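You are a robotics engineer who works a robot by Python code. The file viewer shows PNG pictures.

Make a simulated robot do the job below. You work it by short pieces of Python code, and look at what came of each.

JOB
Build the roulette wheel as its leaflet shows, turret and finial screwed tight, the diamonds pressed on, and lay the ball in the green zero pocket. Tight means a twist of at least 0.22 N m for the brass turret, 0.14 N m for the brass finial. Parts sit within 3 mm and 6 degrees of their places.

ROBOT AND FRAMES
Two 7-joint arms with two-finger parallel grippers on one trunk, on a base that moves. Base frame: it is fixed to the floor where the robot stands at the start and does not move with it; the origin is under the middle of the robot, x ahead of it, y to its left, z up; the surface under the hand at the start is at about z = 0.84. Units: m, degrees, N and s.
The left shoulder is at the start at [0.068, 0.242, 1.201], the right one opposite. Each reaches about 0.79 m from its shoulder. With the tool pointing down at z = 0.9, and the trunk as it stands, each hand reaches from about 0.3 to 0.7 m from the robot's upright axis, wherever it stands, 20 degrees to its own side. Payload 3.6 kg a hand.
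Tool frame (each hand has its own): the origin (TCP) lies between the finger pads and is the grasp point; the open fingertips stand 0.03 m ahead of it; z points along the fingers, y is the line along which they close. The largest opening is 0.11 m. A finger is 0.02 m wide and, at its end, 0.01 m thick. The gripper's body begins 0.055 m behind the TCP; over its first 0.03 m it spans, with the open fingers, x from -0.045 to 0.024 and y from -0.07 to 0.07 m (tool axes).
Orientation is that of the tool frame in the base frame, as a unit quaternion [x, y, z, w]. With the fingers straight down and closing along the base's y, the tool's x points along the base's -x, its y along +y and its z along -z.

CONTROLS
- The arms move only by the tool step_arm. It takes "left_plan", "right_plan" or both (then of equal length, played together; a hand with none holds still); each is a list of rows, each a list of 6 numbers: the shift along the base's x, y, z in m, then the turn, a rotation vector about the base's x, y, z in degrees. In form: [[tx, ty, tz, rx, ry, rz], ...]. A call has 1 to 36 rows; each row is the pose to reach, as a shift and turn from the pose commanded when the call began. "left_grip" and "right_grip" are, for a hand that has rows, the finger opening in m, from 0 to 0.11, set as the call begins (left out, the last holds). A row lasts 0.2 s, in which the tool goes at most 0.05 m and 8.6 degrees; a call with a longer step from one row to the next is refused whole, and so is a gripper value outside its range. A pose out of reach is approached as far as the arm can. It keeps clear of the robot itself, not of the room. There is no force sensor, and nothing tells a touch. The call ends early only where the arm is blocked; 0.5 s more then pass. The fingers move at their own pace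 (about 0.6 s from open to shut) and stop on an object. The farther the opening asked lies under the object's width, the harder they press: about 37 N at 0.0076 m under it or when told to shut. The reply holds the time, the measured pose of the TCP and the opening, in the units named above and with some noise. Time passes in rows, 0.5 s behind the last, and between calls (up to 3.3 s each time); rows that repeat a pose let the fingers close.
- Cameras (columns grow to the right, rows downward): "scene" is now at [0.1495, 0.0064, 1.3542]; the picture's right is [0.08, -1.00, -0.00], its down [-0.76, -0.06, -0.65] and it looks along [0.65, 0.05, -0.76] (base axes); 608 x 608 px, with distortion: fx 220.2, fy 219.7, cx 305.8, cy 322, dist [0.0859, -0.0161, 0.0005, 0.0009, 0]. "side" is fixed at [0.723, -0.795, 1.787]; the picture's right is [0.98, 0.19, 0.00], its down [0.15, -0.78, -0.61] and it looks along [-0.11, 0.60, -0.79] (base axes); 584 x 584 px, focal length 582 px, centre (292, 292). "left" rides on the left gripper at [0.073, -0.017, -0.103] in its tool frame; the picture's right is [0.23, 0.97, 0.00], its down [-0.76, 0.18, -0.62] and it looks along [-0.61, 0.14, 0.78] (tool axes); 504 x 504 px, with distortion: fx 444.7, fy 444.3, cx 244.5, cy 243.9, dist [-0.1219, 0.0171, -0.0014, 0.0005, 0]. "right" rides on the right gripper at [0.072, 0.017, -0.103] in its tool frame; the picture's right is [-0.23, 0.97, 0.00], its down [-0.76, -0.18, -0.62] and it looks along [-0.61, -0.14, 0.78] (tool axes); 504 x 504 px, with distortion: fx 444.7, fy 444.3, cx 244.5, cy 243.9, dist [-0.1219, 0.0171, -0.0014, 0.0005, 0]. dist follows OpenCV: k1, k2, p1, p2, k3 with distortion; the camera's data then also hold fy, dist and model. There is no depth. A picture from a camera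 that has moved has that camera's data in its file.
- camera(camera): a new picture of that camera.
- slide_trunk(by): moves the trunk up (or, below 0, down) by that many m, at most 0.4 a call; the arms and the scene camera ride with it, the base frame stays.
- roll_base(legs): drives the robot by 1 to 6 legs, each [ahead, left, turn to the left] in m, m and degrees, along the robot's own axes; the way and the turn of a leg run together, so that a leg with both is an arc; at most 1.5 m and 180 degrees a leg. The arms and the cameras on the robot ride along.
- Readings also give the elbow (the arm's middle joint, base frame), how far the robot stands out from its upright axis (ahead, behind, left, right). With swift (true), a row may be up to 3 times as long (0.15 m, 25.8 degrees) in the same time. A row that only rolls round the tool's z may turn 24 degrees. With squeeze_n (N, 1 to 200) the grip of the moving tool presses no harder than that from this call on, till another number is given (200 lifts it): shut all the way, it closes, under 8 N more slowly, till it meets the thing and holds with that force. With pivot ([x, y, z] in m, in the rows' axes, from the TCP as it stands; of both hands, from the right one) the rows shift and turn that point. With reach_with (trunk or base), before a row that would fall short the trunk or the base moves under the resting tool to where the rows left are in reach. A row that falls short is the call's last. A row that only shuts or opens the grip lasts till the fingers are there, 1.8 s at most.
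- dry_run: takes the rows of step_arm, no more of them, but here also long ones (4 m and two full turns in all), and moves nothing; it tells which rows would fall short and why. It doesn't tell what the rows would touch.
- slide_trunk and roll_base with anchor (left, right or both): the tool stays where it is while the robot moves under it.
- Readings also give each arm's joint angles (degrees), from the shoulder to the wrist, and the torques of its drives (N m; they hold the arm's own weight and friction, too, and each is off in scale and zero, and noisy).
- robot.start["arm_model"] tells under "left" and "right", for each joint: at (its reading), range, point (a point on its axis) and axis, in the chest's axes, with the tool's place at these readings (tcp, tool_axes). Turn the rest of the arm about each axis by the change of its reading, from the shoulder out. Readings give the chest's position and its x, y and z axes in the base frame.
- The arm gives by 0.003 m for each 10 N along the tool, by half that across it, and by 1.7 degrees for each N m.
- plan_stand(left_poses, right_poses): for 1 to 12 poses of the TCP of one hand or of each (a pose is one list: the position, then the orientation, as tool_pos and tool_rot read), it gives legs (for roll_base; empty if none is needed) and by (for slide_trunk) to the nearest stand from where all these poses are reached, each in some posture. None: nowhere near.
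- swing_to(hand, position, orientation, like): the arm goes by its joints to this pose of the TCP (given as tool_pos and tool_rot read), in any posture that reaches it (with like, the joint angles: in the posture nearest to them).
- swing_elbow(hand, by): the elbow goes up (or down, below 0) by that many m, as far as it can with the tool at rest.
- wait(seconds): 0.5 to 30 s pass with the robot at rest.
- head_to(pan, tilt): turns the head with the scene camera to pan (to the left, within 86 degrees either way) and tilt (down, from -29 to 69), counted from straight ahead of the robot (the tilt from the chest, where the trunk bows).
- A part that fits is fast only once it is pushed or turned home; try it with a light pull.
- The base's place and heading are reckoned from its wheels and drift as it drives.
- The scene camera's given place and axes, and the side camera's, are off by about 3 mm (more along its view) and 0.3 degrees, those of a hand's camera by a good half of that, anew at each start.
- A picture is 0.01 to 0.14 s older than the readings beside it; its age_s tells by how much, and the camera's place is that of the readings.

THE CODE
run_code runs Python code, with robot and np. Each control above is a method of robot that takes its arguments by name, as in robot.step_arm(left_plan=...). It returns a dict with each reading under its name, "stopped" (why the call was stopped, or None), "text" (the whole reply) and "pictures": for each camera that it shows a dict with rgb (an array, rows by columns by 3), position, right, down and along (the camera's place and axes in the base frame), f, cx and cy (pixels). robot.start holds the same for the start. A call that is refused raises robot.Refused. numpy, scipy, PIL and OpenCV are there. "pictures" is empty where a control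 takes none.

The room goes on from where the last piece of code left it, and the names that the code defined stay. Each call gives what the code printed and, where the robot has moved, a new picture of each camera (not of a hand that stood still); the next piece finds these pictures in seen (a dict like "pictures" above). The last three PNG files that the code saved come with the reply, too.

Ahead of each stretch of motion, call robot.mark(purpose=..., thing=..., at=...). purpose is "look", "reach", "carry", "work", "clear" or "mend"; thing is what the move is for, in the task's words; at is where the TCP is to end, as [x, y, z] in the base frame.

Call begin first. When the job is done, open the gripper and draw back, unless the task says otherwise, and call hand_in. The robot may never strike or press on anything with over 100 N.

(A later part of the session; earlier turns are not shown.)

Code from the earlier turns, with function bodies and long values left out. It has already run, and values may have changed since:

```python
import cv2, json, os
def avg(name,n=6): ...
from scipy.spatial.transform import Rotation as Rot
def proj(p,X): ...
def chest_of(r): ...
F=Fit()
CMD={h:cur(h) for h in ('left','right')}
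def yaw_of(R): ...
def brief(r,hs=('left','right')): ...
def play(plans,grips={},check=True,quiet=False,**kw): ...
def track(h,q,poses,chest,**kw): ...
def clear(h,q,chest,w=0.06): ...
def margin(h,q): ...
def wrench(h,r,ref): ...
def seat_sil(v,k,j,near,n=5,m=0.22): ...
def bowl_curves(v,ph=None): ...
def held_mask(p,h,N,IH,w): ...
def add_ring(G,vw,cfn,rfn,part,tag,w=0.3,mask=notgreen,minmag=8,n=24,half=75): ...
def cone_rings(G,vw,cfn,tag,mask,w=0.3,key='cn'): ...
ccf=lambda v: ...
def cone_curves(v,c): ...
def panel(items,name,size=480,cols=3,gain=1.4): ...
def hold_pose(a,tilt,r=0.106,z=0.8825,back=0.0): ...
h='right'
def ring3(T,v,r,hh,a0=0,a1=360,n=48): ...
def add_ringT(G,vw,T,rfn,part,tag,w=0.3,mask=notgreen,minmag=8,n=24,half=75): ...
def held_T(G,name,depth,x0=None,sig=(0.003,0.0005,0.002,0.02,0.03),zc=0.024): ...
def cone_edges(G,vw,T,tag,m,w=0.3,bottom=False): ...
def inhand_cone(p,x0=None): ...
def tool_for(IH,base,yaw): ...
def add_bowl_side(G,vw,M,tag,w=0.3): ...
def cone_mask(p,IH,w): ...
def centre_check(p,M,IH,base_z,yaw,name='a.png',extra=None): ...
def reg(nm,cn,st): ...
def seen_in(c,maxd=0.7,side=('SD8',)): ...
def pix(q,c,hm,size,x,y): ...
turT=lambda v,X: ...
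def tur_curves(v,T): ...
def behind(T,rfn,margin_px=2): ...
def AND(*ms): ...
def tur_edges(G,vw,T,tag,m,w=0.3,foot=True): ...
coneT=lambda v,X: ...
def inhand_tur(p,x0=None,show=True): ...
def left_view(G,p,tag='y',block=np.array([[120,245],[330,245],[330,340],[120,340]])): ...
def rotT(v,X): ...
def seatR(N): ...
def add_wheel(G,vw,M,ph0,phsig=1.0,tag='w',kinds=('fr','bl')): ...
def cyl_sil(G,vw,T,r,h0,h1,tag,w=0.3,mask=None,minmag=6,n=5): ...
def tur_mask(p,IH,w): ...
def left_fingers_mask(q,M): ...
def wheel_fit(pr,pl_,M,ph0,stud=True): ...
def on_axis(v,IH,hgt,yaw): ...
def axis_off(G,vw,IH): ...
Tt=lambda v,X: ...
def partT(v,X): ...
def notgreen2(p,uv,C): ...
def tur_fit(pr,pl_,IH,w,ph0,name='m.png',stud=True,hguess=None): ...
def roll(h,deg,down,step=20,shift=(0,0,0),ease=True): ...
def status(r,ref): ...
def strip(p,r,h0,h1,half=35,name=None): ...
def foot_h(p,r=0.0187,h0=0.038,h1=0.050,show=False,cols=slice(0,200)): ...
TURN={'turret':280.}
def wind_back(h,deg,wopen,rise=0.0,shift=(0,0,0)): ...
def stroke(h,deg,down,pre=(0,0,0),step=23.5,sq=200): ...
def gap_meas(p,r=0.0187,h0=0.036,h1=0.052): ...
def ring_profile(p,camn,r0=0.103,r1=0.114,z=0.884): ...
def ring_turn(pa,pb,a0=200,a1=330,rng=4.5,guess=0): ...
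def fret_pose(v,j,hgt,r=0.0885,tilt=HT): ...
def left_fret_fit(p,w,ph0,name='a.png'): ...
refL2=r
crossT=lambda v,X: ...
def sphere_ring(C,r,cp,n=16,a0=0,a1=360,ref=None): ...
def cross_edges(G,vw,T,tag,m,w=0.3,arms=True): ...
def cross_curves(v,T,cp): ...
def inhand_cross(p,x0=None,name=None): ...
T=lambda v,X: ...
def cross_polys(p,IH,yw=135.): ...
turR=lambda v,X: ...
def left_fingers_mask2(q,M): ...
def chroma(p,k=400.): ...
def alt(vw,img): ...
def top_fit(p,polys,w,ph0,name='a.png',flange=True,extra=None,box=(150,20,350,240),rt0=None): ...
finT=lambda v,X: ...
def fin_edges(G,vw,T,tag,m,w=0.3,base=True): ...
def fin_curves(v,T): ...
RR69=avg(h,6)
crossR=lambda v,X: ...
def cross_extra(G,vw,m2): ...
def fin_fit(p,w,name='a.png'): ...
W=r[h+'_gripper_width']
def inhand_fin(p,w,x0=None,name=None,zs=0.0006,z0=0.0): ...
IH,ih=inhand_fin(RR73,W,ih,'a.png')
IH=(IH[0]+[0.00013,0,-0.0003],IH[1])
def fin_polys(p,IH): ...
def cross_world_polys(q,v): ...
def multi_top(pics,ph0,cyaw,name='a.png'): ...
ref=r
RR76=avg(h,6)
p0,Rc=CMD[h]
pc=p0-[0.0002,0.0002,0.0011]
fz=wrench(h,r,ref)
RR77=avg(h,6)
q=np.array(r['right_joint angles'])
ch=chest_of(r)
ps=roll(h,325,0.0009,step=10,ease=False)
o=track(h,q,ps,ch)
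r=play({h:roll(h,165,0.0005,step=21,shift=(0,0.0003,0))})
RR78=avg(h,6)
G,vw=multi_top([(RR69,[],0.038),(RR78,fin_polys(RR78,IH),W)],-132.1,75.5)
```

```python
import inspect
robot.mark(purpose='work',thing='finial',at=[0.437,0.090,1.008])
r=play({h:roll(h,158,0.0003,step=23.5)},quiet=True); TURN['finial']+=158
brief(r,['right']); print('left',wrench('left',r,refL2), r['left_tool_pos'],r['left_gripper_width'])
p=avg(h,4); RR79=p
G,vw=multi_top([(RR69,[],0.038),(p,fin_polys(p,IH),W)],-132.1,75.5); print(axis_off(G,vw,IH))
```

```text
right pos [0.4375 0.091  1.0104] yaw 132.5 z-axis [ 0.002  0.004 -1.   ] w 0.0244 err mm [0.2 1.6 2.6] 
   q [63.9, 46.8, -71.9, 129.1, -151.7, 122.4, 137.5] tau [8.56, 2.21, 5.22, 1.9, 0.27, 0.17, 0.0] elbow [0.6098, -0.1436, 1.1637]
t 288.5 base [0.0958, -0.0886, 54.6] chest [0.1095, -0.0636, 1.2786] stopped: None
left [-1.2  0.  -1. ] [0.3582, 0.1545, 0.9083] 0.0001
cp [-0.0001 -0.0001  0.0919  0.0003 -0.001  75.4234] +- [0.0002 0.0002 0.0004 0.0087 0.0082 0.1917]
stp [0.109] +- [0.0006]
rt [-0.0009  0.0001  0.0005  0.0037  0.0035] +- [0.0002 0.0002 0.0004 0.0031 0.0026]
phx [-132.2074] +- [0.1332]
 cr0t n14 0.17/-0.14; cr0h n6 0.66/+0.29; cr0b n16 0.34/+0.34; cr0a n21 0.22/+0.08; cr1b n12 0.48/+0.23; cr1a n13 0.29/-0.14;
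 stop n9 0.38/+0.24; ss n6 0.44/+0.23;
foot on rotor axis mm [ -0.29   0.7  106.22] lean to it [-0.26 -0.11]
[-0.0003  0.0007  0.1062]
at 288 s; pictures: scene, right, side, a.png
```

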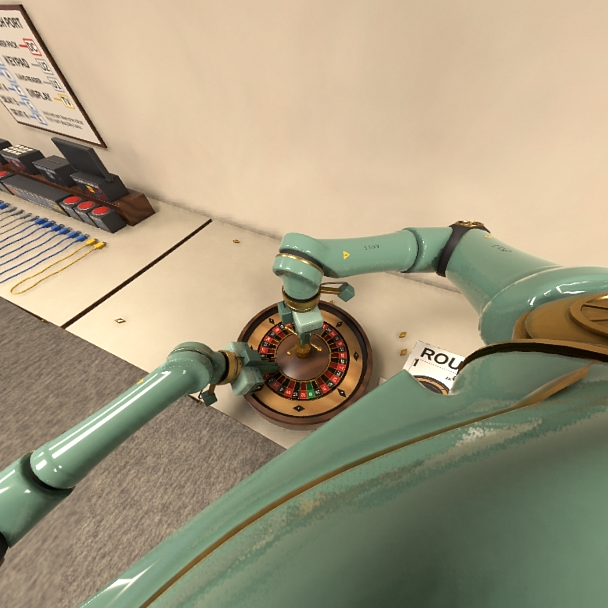

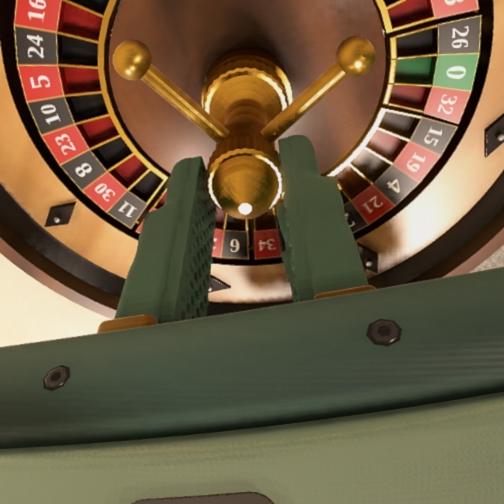

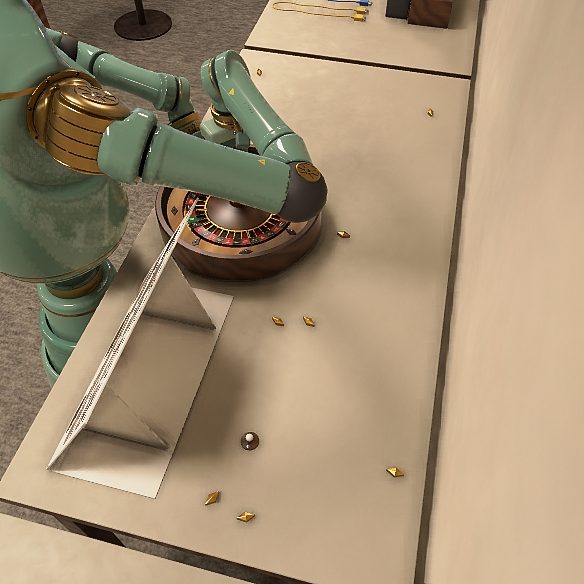

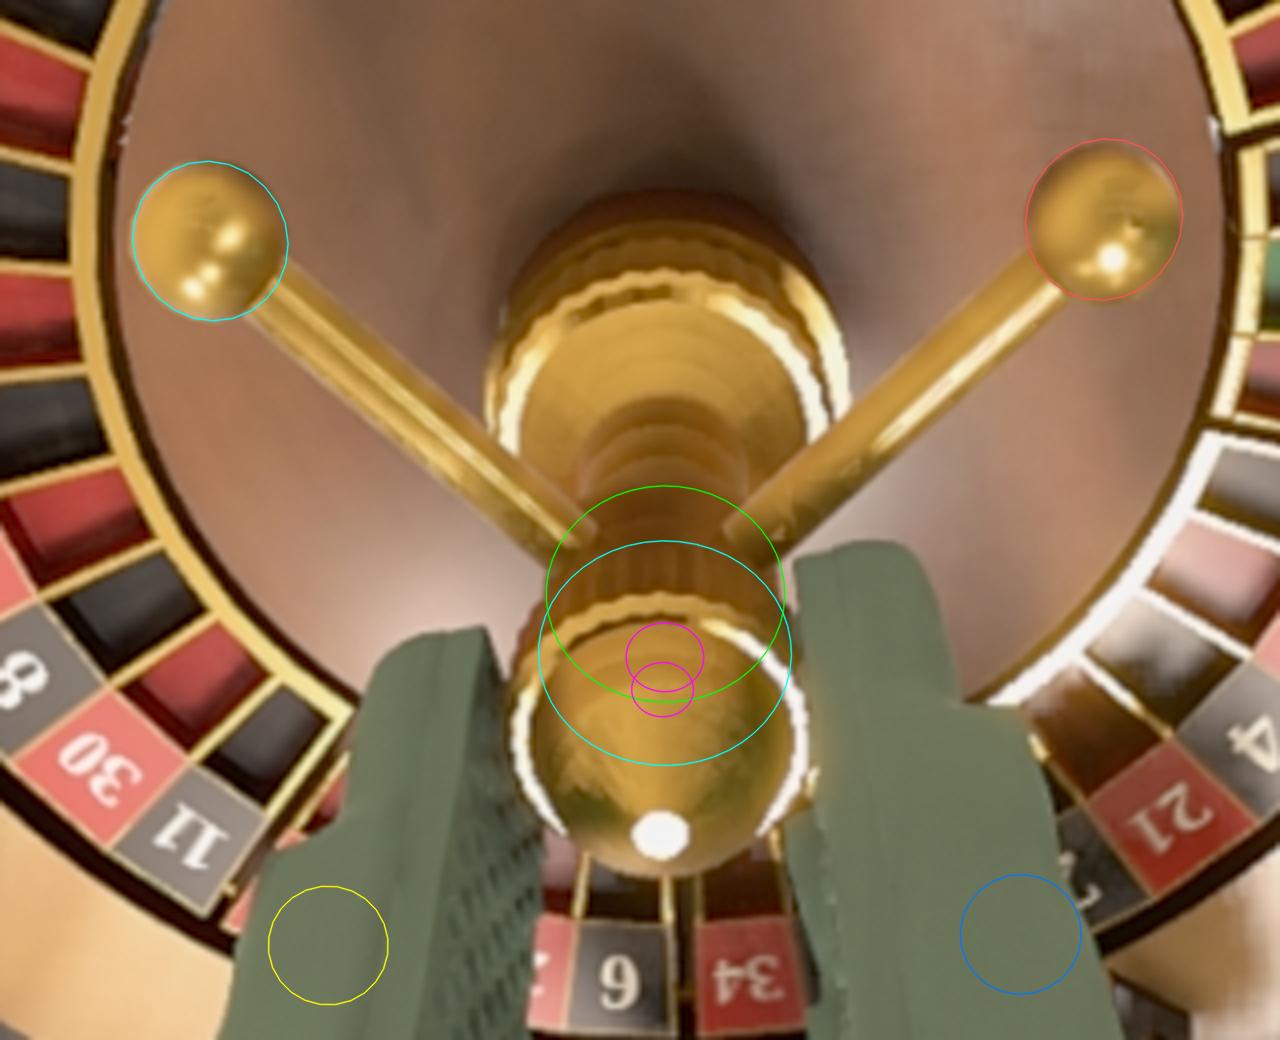

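```python
r=wind_back(h,322,0.034,rise=0.0018); brief(r,['right']); refR=r
p=avg(h,4); RR80=p
IHo,iho=inhand_fin(p,0.034,ih,name='a.png')
```

```text
right pos [0.4371 0.0903 1.0101] yaw 94.6 z-axis [-0.007  0.004 -1.   ] w 0.0344 err mm [-0.3  0.9  0.5] 
   q [109.0, 42.5, -123.7, 128.9, -117.8, 75.9, -156.4] tau [11.69, 0.48, 6.0, 0.63, -0.13, -0.14, -0.03] elbow [0.6151, -0.1018, 1.3269]
t 291.9 base [0.0958, -0.0886, 54.6] chest [0.1099, -0.0655, 1.2816] stopped: None
in hand mm [-0.45 -0.95 -0.1 ] deg [-0.01  0.01] sd [0.39 0.2  0.58]
 ihb n5 0.47/-0.05; ihs n8 0.38/+0.26; iht n13 0.27/-0.22;
at 292 s; pictures: scene, right, side, a.png
```

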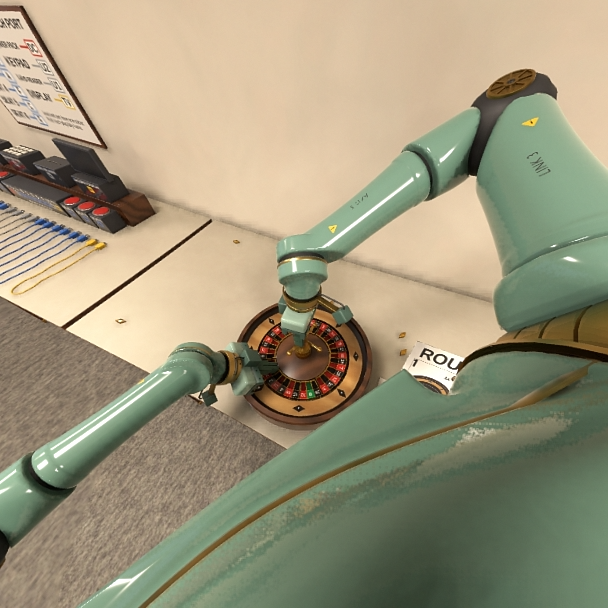

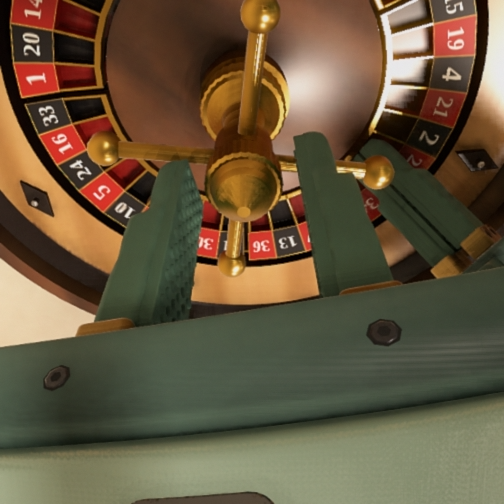

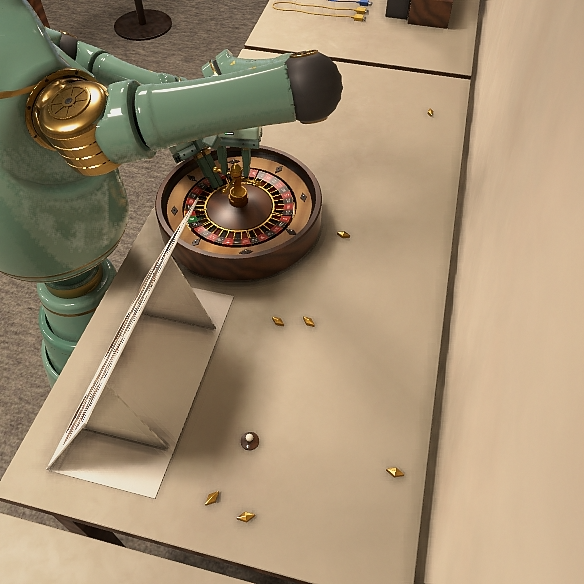

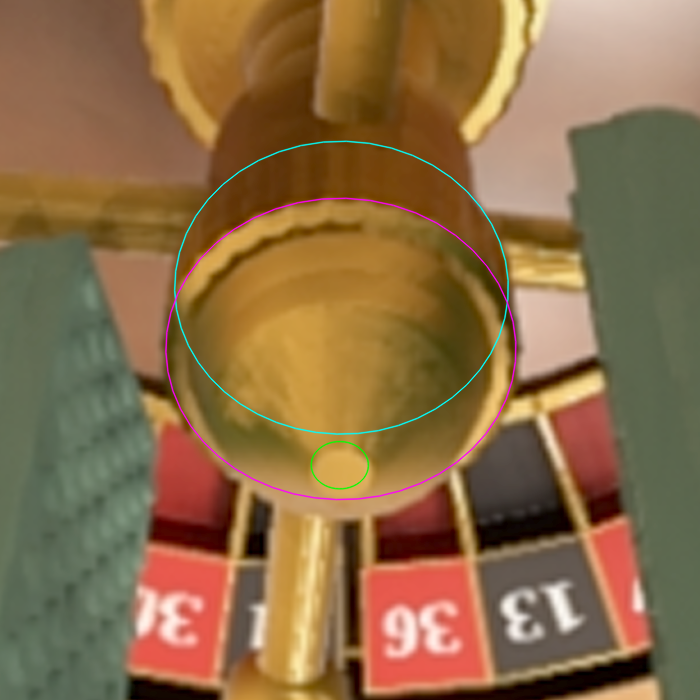

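```python
R=CMD[h][1]; pre=R.apply([-0.0003,-0.0007,0.0])
r=stroke(h,322,0.0007,pre=pre); TURN['finial']+=322
brief(r,['right']); print('left',wrench('left',r,refL2), r['left_tool_pos'],r['left_gripper_width'])
p=avg(h,4); RR81=p; W=r['right_gripper_width']
IH,ih=inhand_fin(p,W,ih)
G,vw=multi_top([(RR69,[],0.038),(p,fin_polys(p,IH),W)],-132.1,75.5); print(axis_off(G,vw,IH))
```

```text
right pos [0.4381 0.0913 1.009 ] yaw 132.2 z-axis [-0.003  0.003 -1.   ] w 0.0247 err mm [0.1 1.5 0.1] 
   q [64.2, 47.0, -72.3, 128.8, -150.8, 121.6, 137.8] tau [11.75, 2.68, 7.2, 1.94, -0.47, -0.18, 0.04] elbow [0.6112, -0.1421, 1.1651]
t 295.9 base [0.0958, -0.0886, 54.6] chest [0.1105, -0.0651, 1.2772] stopped: None
left [-2.   0.7 -0.5] [0.3582, 0.1546, 0.9083] 0.0001
in hand mm [-0.46 -0.11 -0.04] deg [-0.01  0.01] sd [0.33 0.31 0.59]
 ihb n9 0.22/-0.09; iht n12 0.22/-0.04;
cp [-0.     -0.      0.0919  0.0013 -0.001  75.6128] +- [0.0002 0.0002 0.0004 0.0087 0.0084 0.1883]
stp [0.1091] +- [0.0006]
rt [-0.0009  0.0001  0.0004  0.0034  0.0036] +- [0.0002 0.0002 0.0004 0.0031 0.0026]
phx [-132.1982] +- [0.1328]
 cr0t n13 0.27/-0.08; cr0h n5 0.45/+0.21; cr0b n17 0.30/+0.30; cr0a n20 0.35/+0.08; cr1b n12 0.41/+0.15; cr1a n12 0.42/-0.32;
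 stop n9 0.32/+0.31; ss n6 0.44/+0.33;
foot on rotor axis mm [ -0.14   0.85 105.07] lean to it [-0.02  0.11]
[-0.0001  0.0008  0.1051]
at 296 s; pictures: scene, right, side, a.png
```

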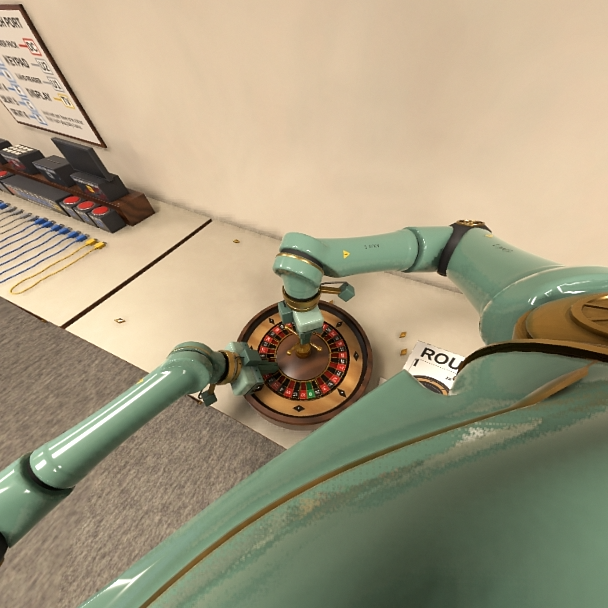

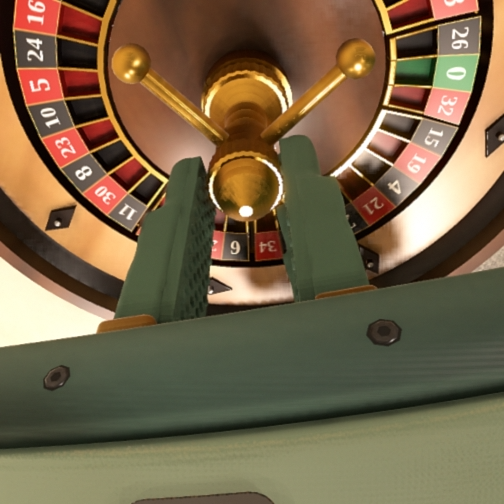

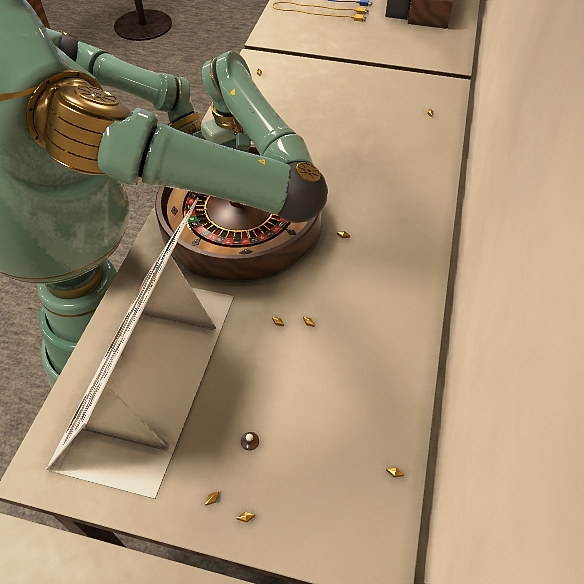

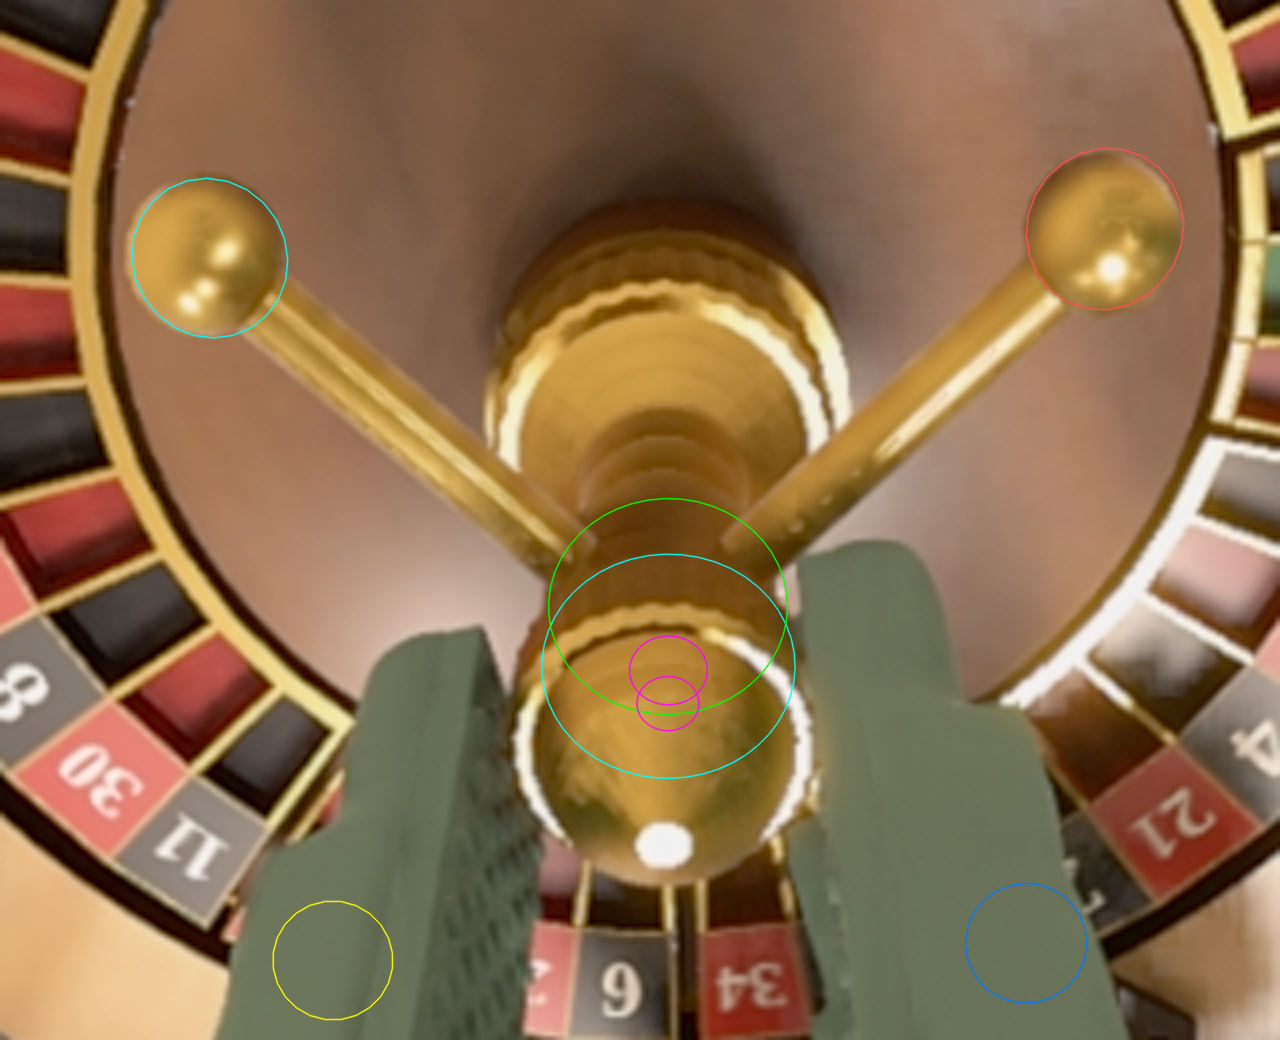

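```python
r=wind_back(h,322,0.034,rise=0.0); refR=r
p=avg(h,4); RR82=p
IHo,iho=inhand_fin(p,0.034,ih)
assert np.abs(iho[:2]).max()<0.0016 and iho[2]>-0.0008
R=CMD[h][1]; pre=R.apply([0.5*iho[0],0.6*iho[1],0.0])
r=stroke(h,322,0.0008,pre=pre,sq=16); TURN['finial']+=322
brief(r,['right']); print('left',wrench('left',r,refL2), r['left_tool_pos'],r['left_gripper_width'])
p=avg(h,4); RR83=p; W=r['right_gripper_width']
IH,ih=inhand_fin(p,W,ih)
G,vw=multi_top([(RR69,[],0.038),(p,fin_polys(p,IH),W)],-132.1,75.5); print(axis_off(G,vw,IH),TURN)
```

```text
in hand mm [ 0.38 -0.9  -0.07] deg [-0.01  0.03] sd [0.36 0.21 0.58]
 ihb n9 0.63/+0.27; ihs n8 0.42/+0.19; iht n13 0.38/-0.19;
right pos [0.4375 0.0897 1.0085] yaw 132.2 z-axis [-0.004  0.006 -1.   ] w 0.0252 err mm [-1.1  0.1  0.4] 
   q [63.5, 47.1, -72.0, 128.7, -151.3, 121.3, 137.7] tau [10.35, 2.81, 6.64, 1.18, -0.46, -0.22, 0.0] elbow [0.6074, -0.1422, 1.1661]
t 304.0 base [0.0958, -0.0886, 54.6] chest [0.1105, -0.0643, 1.2792] stopped: None
left [-0.3  0.7 -1.2] [0.3582, 0.1546, 0.9083] 0.0001
in hand mm [-0.07 -0.13  0.01] deg [-0.01 -0.01] sd [0.33 0.3  0.59]
 ihb n9 0.33/-0.14; iht n12 0.24/+0.14;
cp [ 0.      0.      0.0918  0.0003  0.0003 75.6887] +- [0.0002 0.0002 0.0004 0.0088 0.0087 0.1935]
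stp [0.1091] +- [0.0006]
rt [-0.0008  0.0001  0.0004  0.0031  0.0041] +- [0.0002 0.0002 0.0004 0.0032 0.0027]
phx [-132.2396] +- [0.1339]
 cr0t n7 0.35/-0.03; cr0h n5 0.51/-0.51; cr0b n16 0.27/+0.18; cr0a n18 0.40/-0.14; cr1b n9 0.34/+0.30; cr1a n10 0.28/-0.16;
 stop n9 0.45/+0.19; ss n6 0.56/+0.56;
foot on rotor axis mm [  0.36   0.71 104.87] lean to it [-0.03 -0.21]
[0.0004 0.0007 0.1049] {'turret': 1472.0, 'finial': 967}
at 304 s; pictures: scene, side, a.png
```

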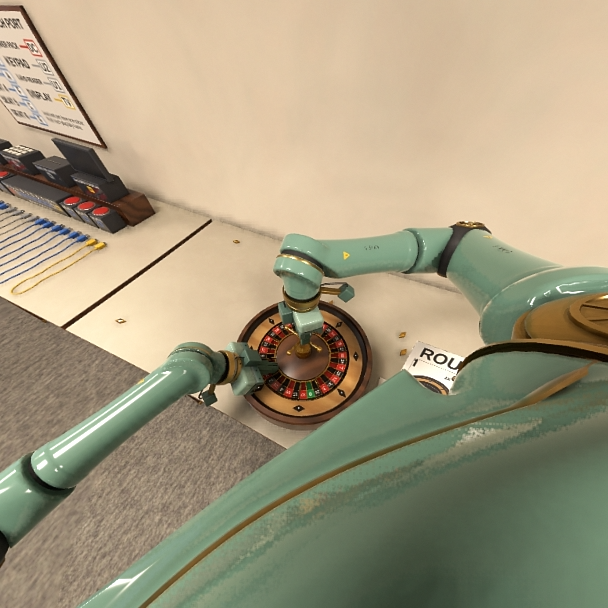

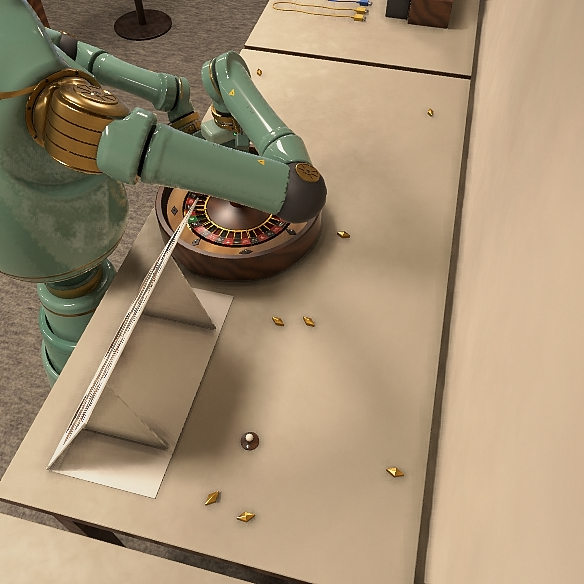

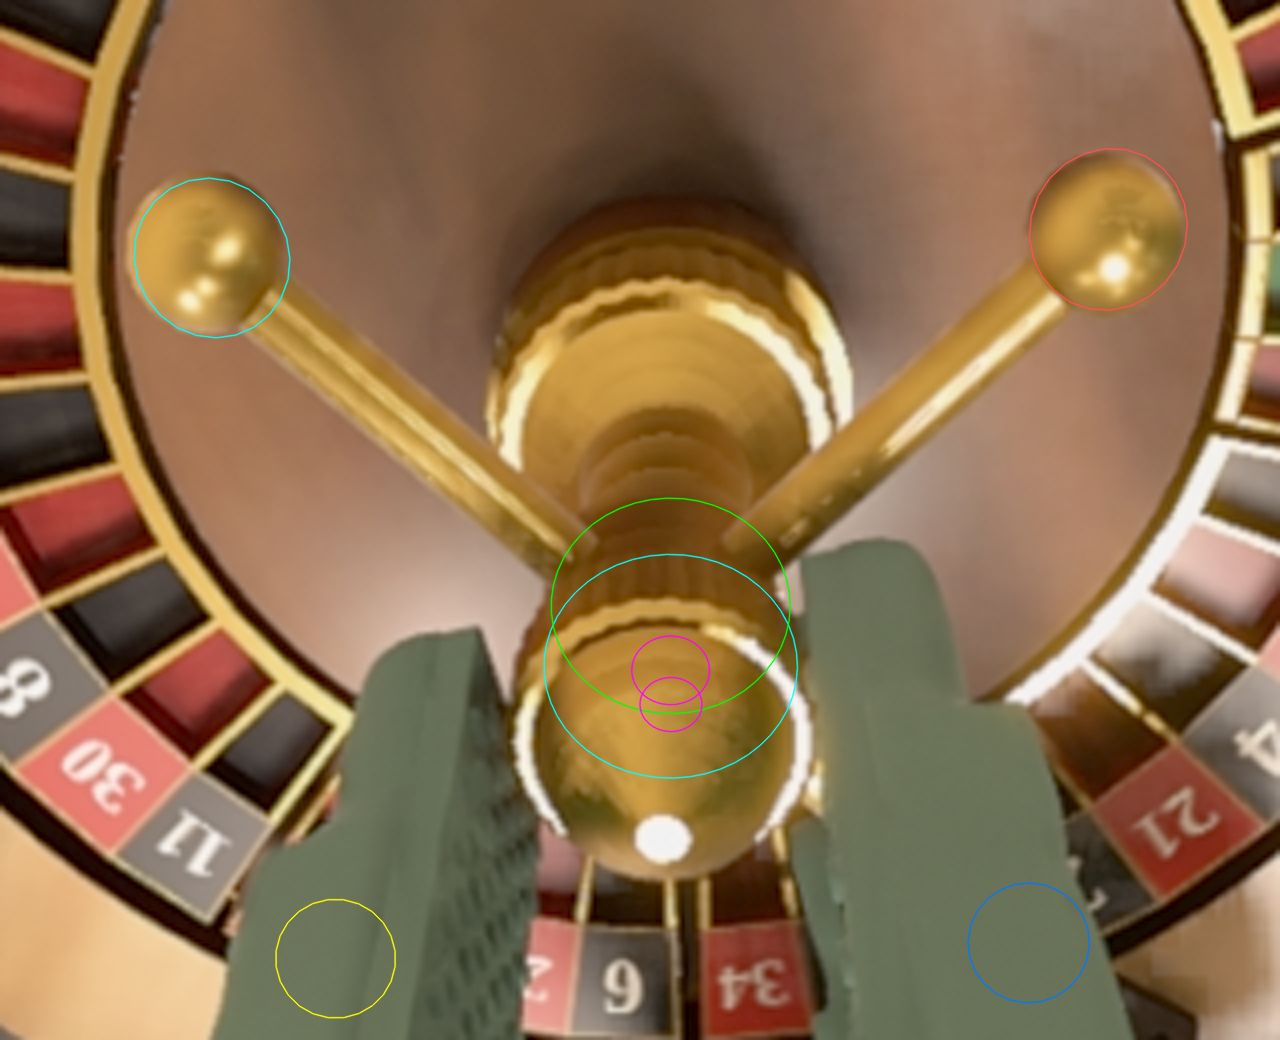

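```python
r=wind_back(h,230,0.034,rise=0.0); refR=r; print(r['right_joint torques'])
p=avg(h,4); RR84=p
IHo,iho=inhand_fin(p,0.034,ih)
assert np.abs(iho[:2]).max()<0.0018 and iho[2]>-0.0008
R=CMD[h][1]; pre=R.apply([0.4*iho[0],0.6*iho[1],0.0002])
refL3=r
r=stroke(h,100,0.0003,pre=pre,sq=200); TURN['finial']+=100
brief(r,['right']); print('left',wrench('left',r,refL2), r['left_tool_pos'],r['left_gripper_width'],TURN)
```

```text
[10.95, -0.09, 6.73, 0.36, -0.03, -0.11, -0.02]
in hand mm [ 0.04  0.21 -0.01] deg [0.   0.02] sd [0.4  0.23 0.59]
 ihb n7 0.19/+0.17; ihs n4 0.45/+0.04; iht n9 0.31/-0.31;
right pos [0.4383 0.0898 1.0076] yaw -98.0 z-axis [ 0.     0.003 -1.   ] w 0.0244 err mm [-0.3  0.   0. ] 
   q [85.7, 48.5, -96.0, 129.2, -134.1, 101.2, 23.1] tau [11.03, 1.63, 6.17, 1.28, -0.07, -0.06, 0.04] elbow [0.6243, -0.1265, 1.2328]
t 309.0 base [0.0958, -0.0886, 54.6] chest [0.1094, -0.065, 1.2745] stopped: None
left [-2.   0.5 -0.3] [0.3581, 0.1546, 0.9083] 0.0001 {'turret': 1472.0, 'finial': 1067}
at 309 s; pictures: scene, right, side
```

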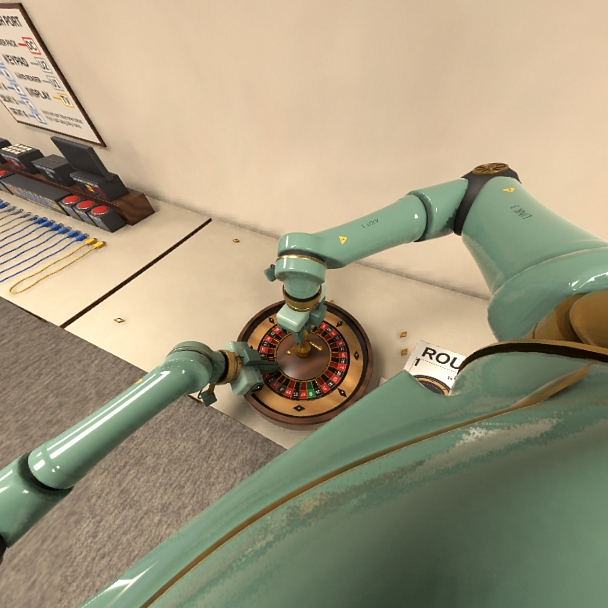

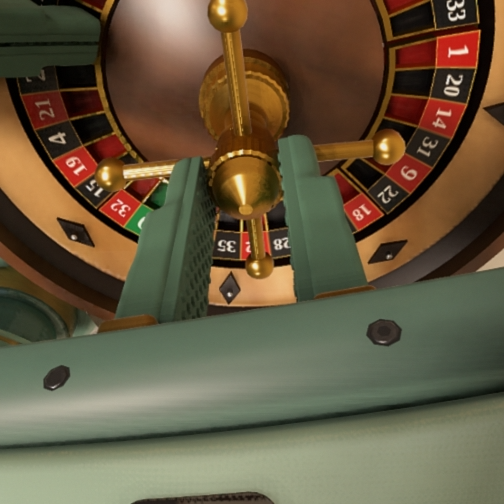

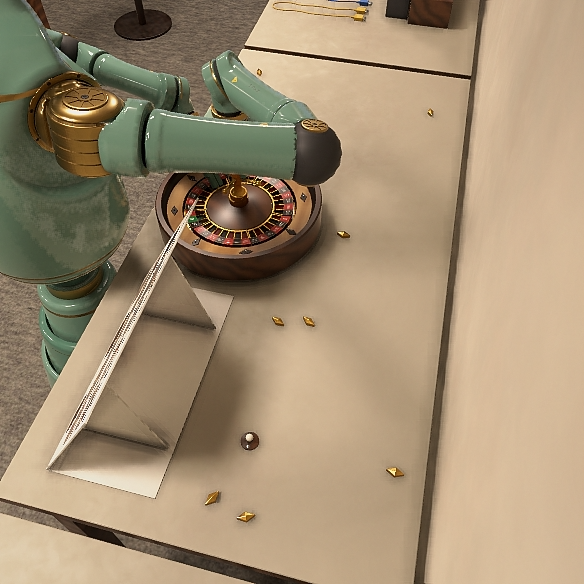

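```python
c=robot.camera(camera='right'); print([k for k in c.keys()])
HIST=[]
def fstep(deg):
    r=play({h:roll(h,deg,deg/360*0.0008,step=12,ease=False)},quiet=True); TURN['finial']+=deg
    t=r['right_joint torques'][6]; HIST.append((TURN['finial'],t)); print(TURN['finial'],'tau7',t,'left',wrench('left',r,refL2),'yaw %.1f'%yaw_of(Rot.from_quat(r['right_tool_rot'])),'cmd %.1f'%yaw_of(CMD[h][1]),r['right_gripper_width'],r['left_gripper_width']); return r,t
r,t=fstep(22)
if t<0.1: r,t=fstep(12)
```

```text
['stopped', 'text', 'taken', 'pictures']
1089 tau7 -0.01 left [-0.8  0.3 -1.3] yaw -119.7 cmd -119.8 0.0244 0.0001
1101 tau7 0.06 left [-1.1  0.5 -1. ] yaw -131.5 cmd -131.8 0.0244 0.0001
at 310 s; pictures: scene, right, side
```

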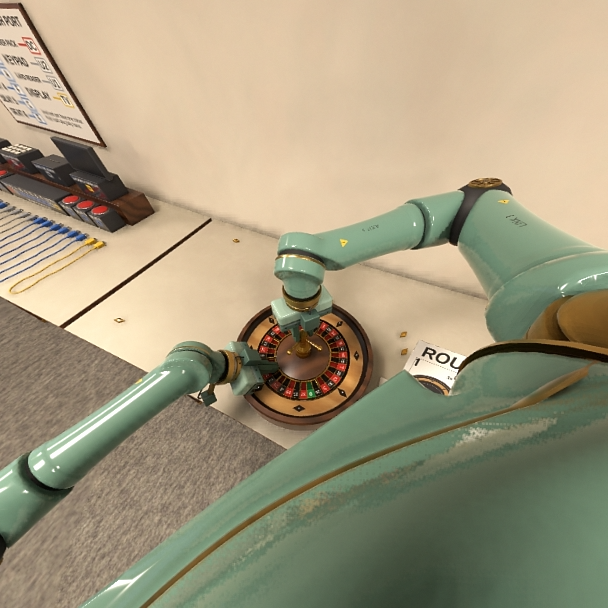

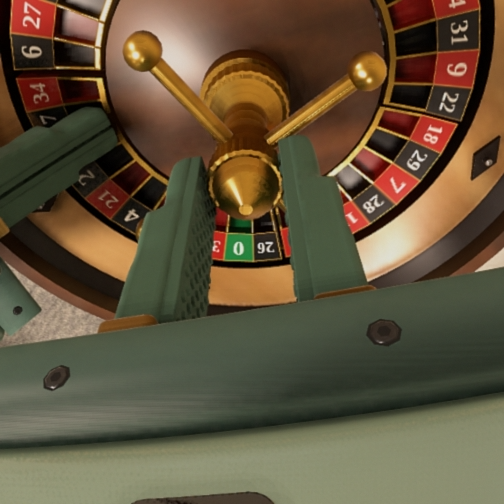

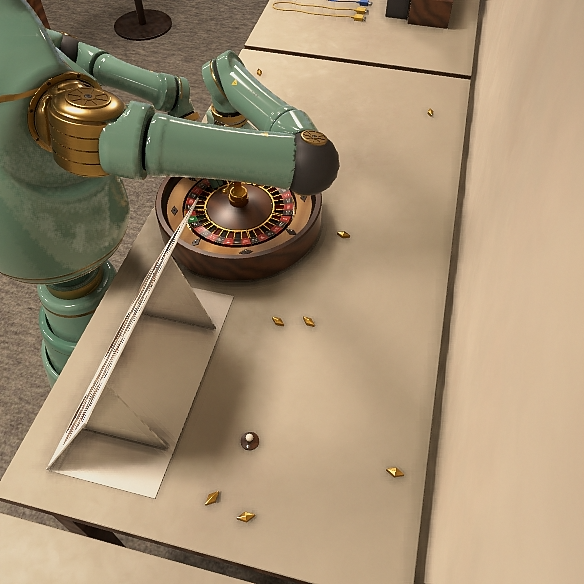

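```python
while t<0.11 and yaw_of(CMD[h][1])%360>150 :
    r,t=fstep(15)
brief(r,['right'])
```

```text
1116 tau7 0.0 left [-1.5  0.8 -0.4] yaw -146.9 cmd -146.8 0.0244 0.0001
1131 tau7 0.02 left [-1.1  0.6 -0.6] yaw -161.5 cmd -161.8 0.0244 0.0001
1146 tau7 -0.03 left [-0.7  0.7 -0.5] yaw -176.6 cmd -176.8 0.0244 0.0001
1161 tau7 -0.02 left [-0.5  0.7 -0.8] yaw 168.5 cmd 168.2 0.0244 0.0001
1176 tau7 -0.05 left [-1.3  0.2 -0.5] yaw 153.2 cmd 153.2 0.0244 0.0001
1191 tau7 -0.01 left [ 1.1  0.3 -2.1] yaw 138.2 cmd 138.2 0.0244 0.0001
right pos [0.4376 0.0901 1.0079] yaw 138.2 z-axis [-0.004 -0.    -1.   ] w 0.0244 err mm [-1.   0.3  0.6] 
   q [65.3, 47.3, -73.9, 128.4, -149.5, 119.7, 132.9] tau [10.36, 3.57, 6.69, 1.82, -0.56, -0.22, -0.01] elbow [0.6095, -0.1418, 1.1718]
t 315.1 base [0.0958, -0.0886, 54.6] chest [0.1102, -0.0654, 1.2779] stopped: None
at 315 s; pictures: scene, right, side
```

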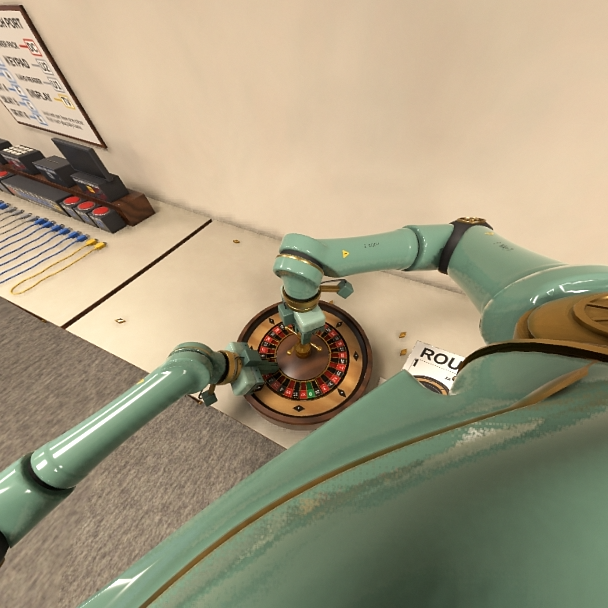

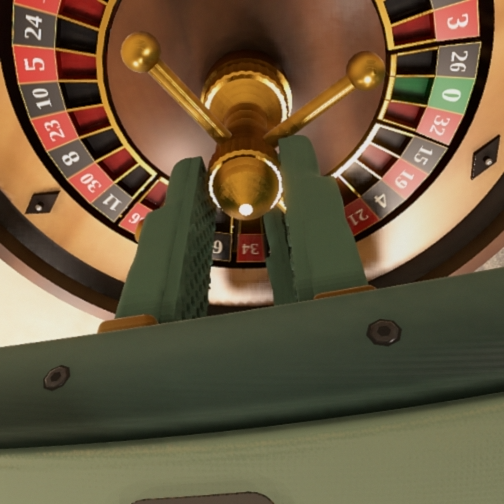

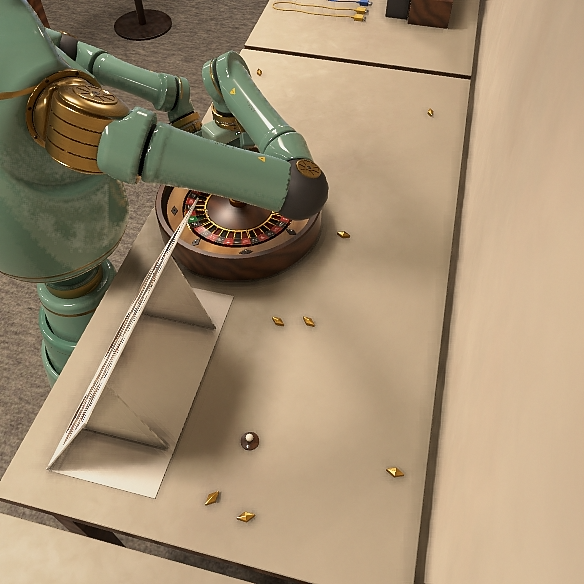

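```python
p=avg(h,6); RR85=p
print({k:np.round(v,4) for k,v in F.v.items() if k in ('fin','fn','cr','cross','tur')}, list(F.v.keys()))
```

```text
{'tur': array([ 0.6623, -0.0118]), 'fin': array([0.7259, 0.1837]), 'fn': array([0.0126, 0.009 , 0.0229, 0.0019])} ['c_left', 'c_right', 'c_side', 'c_scene', 'B', 'ap_in', 'ap_out', 'rim', 'rp', 'ph', 'mk', 'd_A', 'wash', 'wr', 'tab', 'rot', 'rr', 'fg', 'rib0', 'e_left', 'e_right', 'n_LA4', 'sp', 'floor', 'n_LA5', 'n_SC0', 'n_SC1', 'n_L0', 'n_R0', 'n_R1', 'n_SCA', 'n_LA0', 'n_LA1', 'n_LA2', 'n_LA6', 'n_LA7', 'n_LA8', 'n_SCA2', 'n_RA0', 'rim_r', 'rphi', 'ribr', 'hub', 'n_LA9', 'sg', 'S3', 'S8', 'S4', 'S9', 'S6', 'S7', 'crs', 'n_LB1', 'sl', 'n_SCA4', 'ph1', 'zr', 'n_LB2', 'n_LB4', 'd_R', 'n_SCR', 'n_RR0', 'fgr', 'n_LB8', 'n_RR1', 'n_RR2', 'n_RR9', 'n_RR10', 'n_RR14', 'n_RR15', 'd_R2', 'n_SCR3', 'n_RR21', 'n_RR22', 'd_A2', 'seat', 'n_RR23', 'n_RR24', 'n_RR18', 'n_LC1', 'n_LC2', 'n_RR27', 'n_RR19', 'cone', 'cn', 'd_R3', 'n_SCR4', 'n_RR28', 'n_RR29', 'cone0', 'n_RR31', 'n_RR30', 'n_LD0', 'n_LD1', 'tur', 'tr', 'n_RR40', 'n_RR41', 'n_RR44', 'cx', 'cxs', 'n_RR62', 'fin', 'fn']
at 315 s; pictures: none, as the robot has not moved
```

```python
res={}
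items=[]
for nm,pp in [('79',RR79),('81',RR81),('83',RR83),('85',RR85)]:
    G,vw=multi_top([(RR69,[],0.038),(pp,fin_polys(pp,IH),0.0244)],-132.1,75.5,name=None); q=vw(G.v); v=G.v
    # tip: centroid of the bright flat top
    c0=proj(q,rotT(v,np.array([[0,0,0.105+0.0229]])))[0]; g=pp['rgb'].astype(float).min(2); x0,y0=int(c0[0]),int(c0[1]); sub=g[y0-14:y0+15,x0-12:x0+13]; m=(sub>200).astype(np.uint8)
    n,lab,st,cen=cv2.connectedComponentsWithStats(m); k=1+np.argmin(np.linalg.norm(cen[1:]-[12,14],axis=1)); tip=cen[k]+[x0-12,y0-14]
    hs=np.linspace(0.098,0.112,281); pr=proj(q,rotT(v,np.c_[0*hs,0*hs,hs+0.0229])); i=np.argmin(np.linalg.norm(pr-tip,axis=1))
    cr=crossR(v,np.array([[0,0,0.0114]])); 
    print(nm,'tip',tip.round(2),st[k,4],'foot h %.2f'%(hs[i]*1e3),'miss',(pr[i]-tip).round(2),'cp',v['cp'][:3].round(5),v['cp'][5].round(2))
    items.append((q,[],rotT(v,np.array([[0,0,0.11]]))[0],0.024))
panel(items,'a.png',size=600,cols=2)
```

```text
cp [-0.0001 -0.0001  0.0919  0.0003 -0.001  75.4234] +- [0.0002 0.0002 0.0004 0.0087 0.0082 0.1917]
stp [0.109] +- [0.0006]
rt [-0.0009  0.0001  0.0005  0.0037  0.0035] +- [0.0002 0.0002 0.0004 0.0031 0.0026]
phx [-132.2074] +- [0.1332]
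 cr0t n14 0.17/-0.14; cr0h n6 0.66/+0.29; cr0b n16 0.34/+0.34; cr0a n21 0.22/+0.08; cr1b n12 0.48/+0.23; cr1a n13 0.29/-0.14;
 stop n9 0.38/+0.24; ss n6 0.44/+0.23;
79 tip [244.63 208.39] 97 foot h 108.05 miss [0.05 0.01] cp [-0.0001 -0.0001  0.0919] 75.42
cp [-0.     -0.      0.0919  0.0013 -0.001  75.6128] +- [0.0002 0.0002 0.0004 0.0087 0.0084 0.1883]
stp [0.1091] +- [0.0006]
rt [-0.0009  0.0001  0.0004  0.0034  0.0036] +- [0.0002 0.0002 0.0004 0.0031 0.0026]
phx [-132.1982] +- [0.1328]
 cr0t n13 0.27/-0.08; cr0h n5 0.45/+0.21; cr0b n17 0.30/+0.30; cr0a n20 0.35/+0.08; cr1b n12 0.41/+0.15; cr1a n12 0.42/-0.32;
 stop n9 0.32/+0.31; ss n6 0.44/+0.33;
81 tip [245.62 211.  ] 92 foot h 107.40 miss [0.97 0.04] cp [-0.     -0.      0.0919] 75.61
cp [ 0.      0.      0.0918  0.0003  0.0003 75.6887] +- [0.0002 0.0002 0.0004 0.0088 0.0087 0.1935]
stp [0.1091] +- [0.0006]
rt [-0.0008  0.0001  0.0004  0.0031  0.0041] +- [0.0002 0.0002 0.0004 0.0032 0.0027]
phx [-132.2396] +- [0.1339]
 cr0t n7 0.35/-0.03; cr0h n5 0.51/-0.51; cr0b n16 0.27/+0.18; cr0a n18 0.40/-0.14; cr1b n9 0.34/+0.30; cr1a n10 0.28/-0.16;
 stop n9 0.45/+0.19; ss n6 0.56/+0.56;
83 tip [245.22 209.24] 94 foot h 106.15 miss [ 2.03 -0.03] cp [0.     0.     0.0918] 75.69
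cp [ 0.     -0.      0.0918  0.001   0.0005 75.7653] +- [0.0002 0.0002 0.0004 0.0089 0.0089 0.2169]
stp [0.1091] +- [0.0006]
rt [-0.0008  0.0001  0.0004  0.0033  0.0034] +- [0.0003 0.0002 0.0004 0.0032 0.0027]
phx [-132.2194] +- [0.1406]
 cr0t n7 0.32/-0.05; cr0h n5 0.53/-0.53; cr0b n14 0.20/+0.10; cr0a n17 0.35/-0.15; cr1b n5 0.59/+0.32; cr1a n3 0.64/-0.64;
 stop n9 0.39/+0.18; ss n6 0.49/+0.49;
85 tip [245.43 209.26] 96 foot h 105.45 miss [ 3.86 -0.12] cp [ 0.0001 -0.      0.0918] 75.77
at 315 s; pictures: a.png
```

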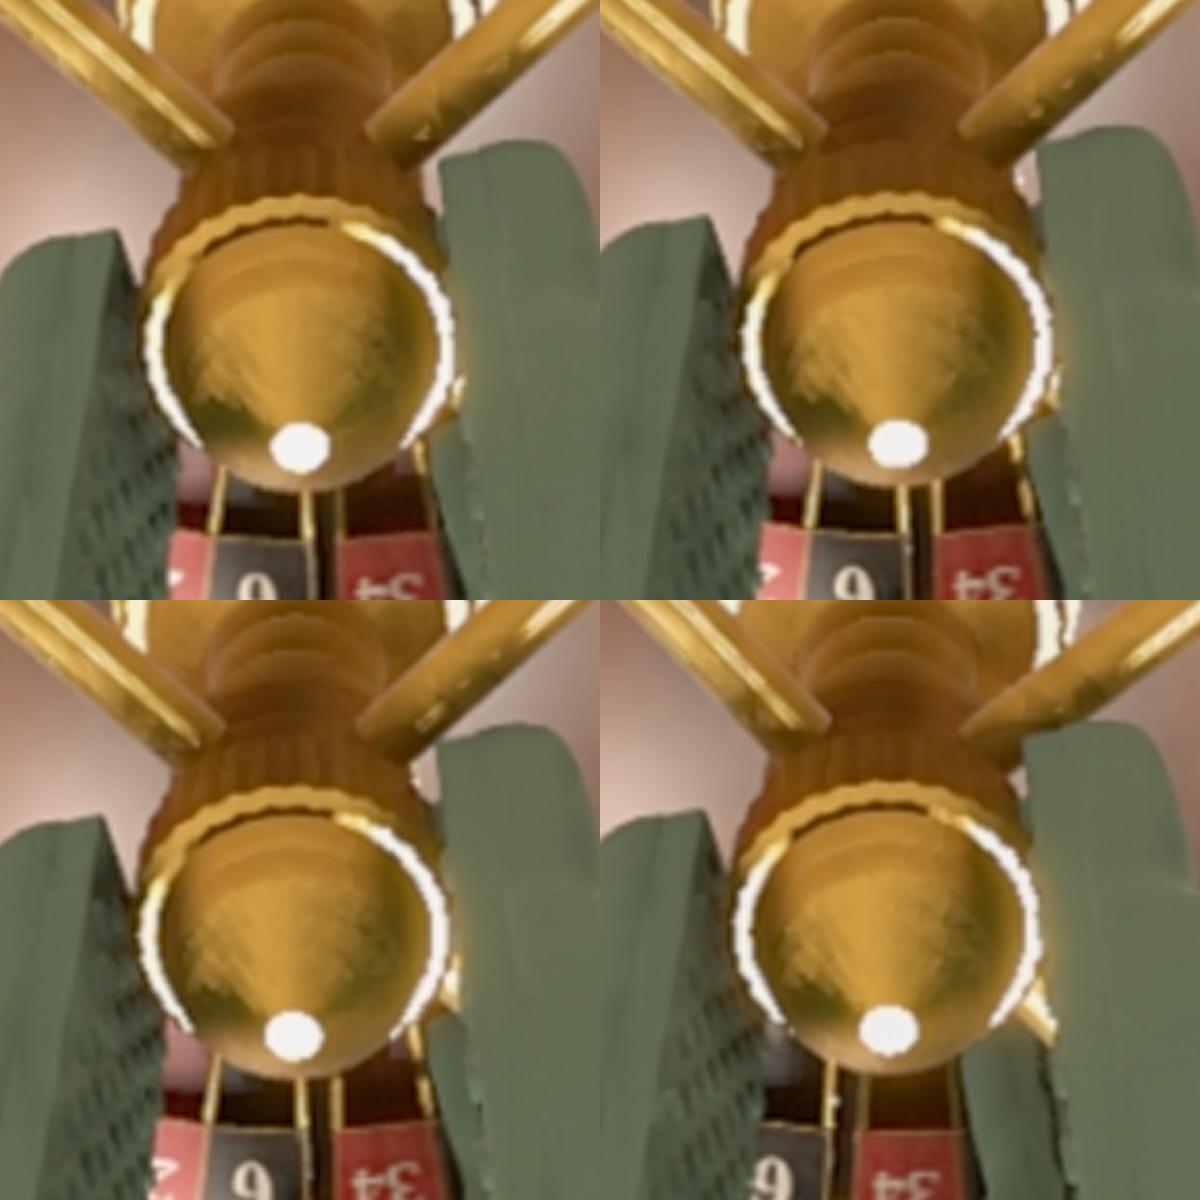

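```python
r=wind_back(h,316,0.034,rise=0.0,shift=(-0.0004,0,0)); refR=r; print(r['right_joint torques'])
p=avg(h,4); RR86=p
IHo,iho=inhand_fin(p,0.034,ih)
assert np.abs(iho[:2]).max()<0.0018 and iho[2]>-0.0008
R=CMD[h][1]; pre=R.apply([0.4*iho[0],0.6*iho[1],0.0001])
r=stroke(h,245,0.0005,pre=pre,sq=200); TURN['finial']+=245
brief(r,['right']); print('left',wrench('left',r,refL2), r['left_tool_pos'],r['left_gripper_width'],TURN)
```

```text
[11.69, 0.27, 6.01, 0.42, -0.13, -0.03, 0.01]
in hand mm [ 0.65 -0.25 -0.06] deg [0.   0.03] sd [0.32 0.17 0.58]
 ihb n10 0.41/+0.22; ihs n8 0.51/+0.16; iht n14 0.27/-0.09;
right pos [0.4372 0.091  1.0073] yaw -150.2 z-axis [-0.001  0.004 -1.   ] w 0.0249 err mm [-1.1  1.5  0.6] 
   q [76.2, 48.7, -86.7, 128.8, -140.6, 108.4, 70.1] tau [10.38, 2.23, 5.97, 1.41, 0.11, -0.01, 0.2] elbow [0.6194, -0.1338, 1.212]
t 322.3 base [0.0958, -0.0886, 54.6] chest [0.1105, -0.0655, 1.2801] stopped: None
left [ 0.6  1.4 -1.8] [0.3586, 0.1551, 0.9082] 0.0001 {'turret': 1472.0, 'finial': 1436}
at 322 s; pictures: scene, right, side
```

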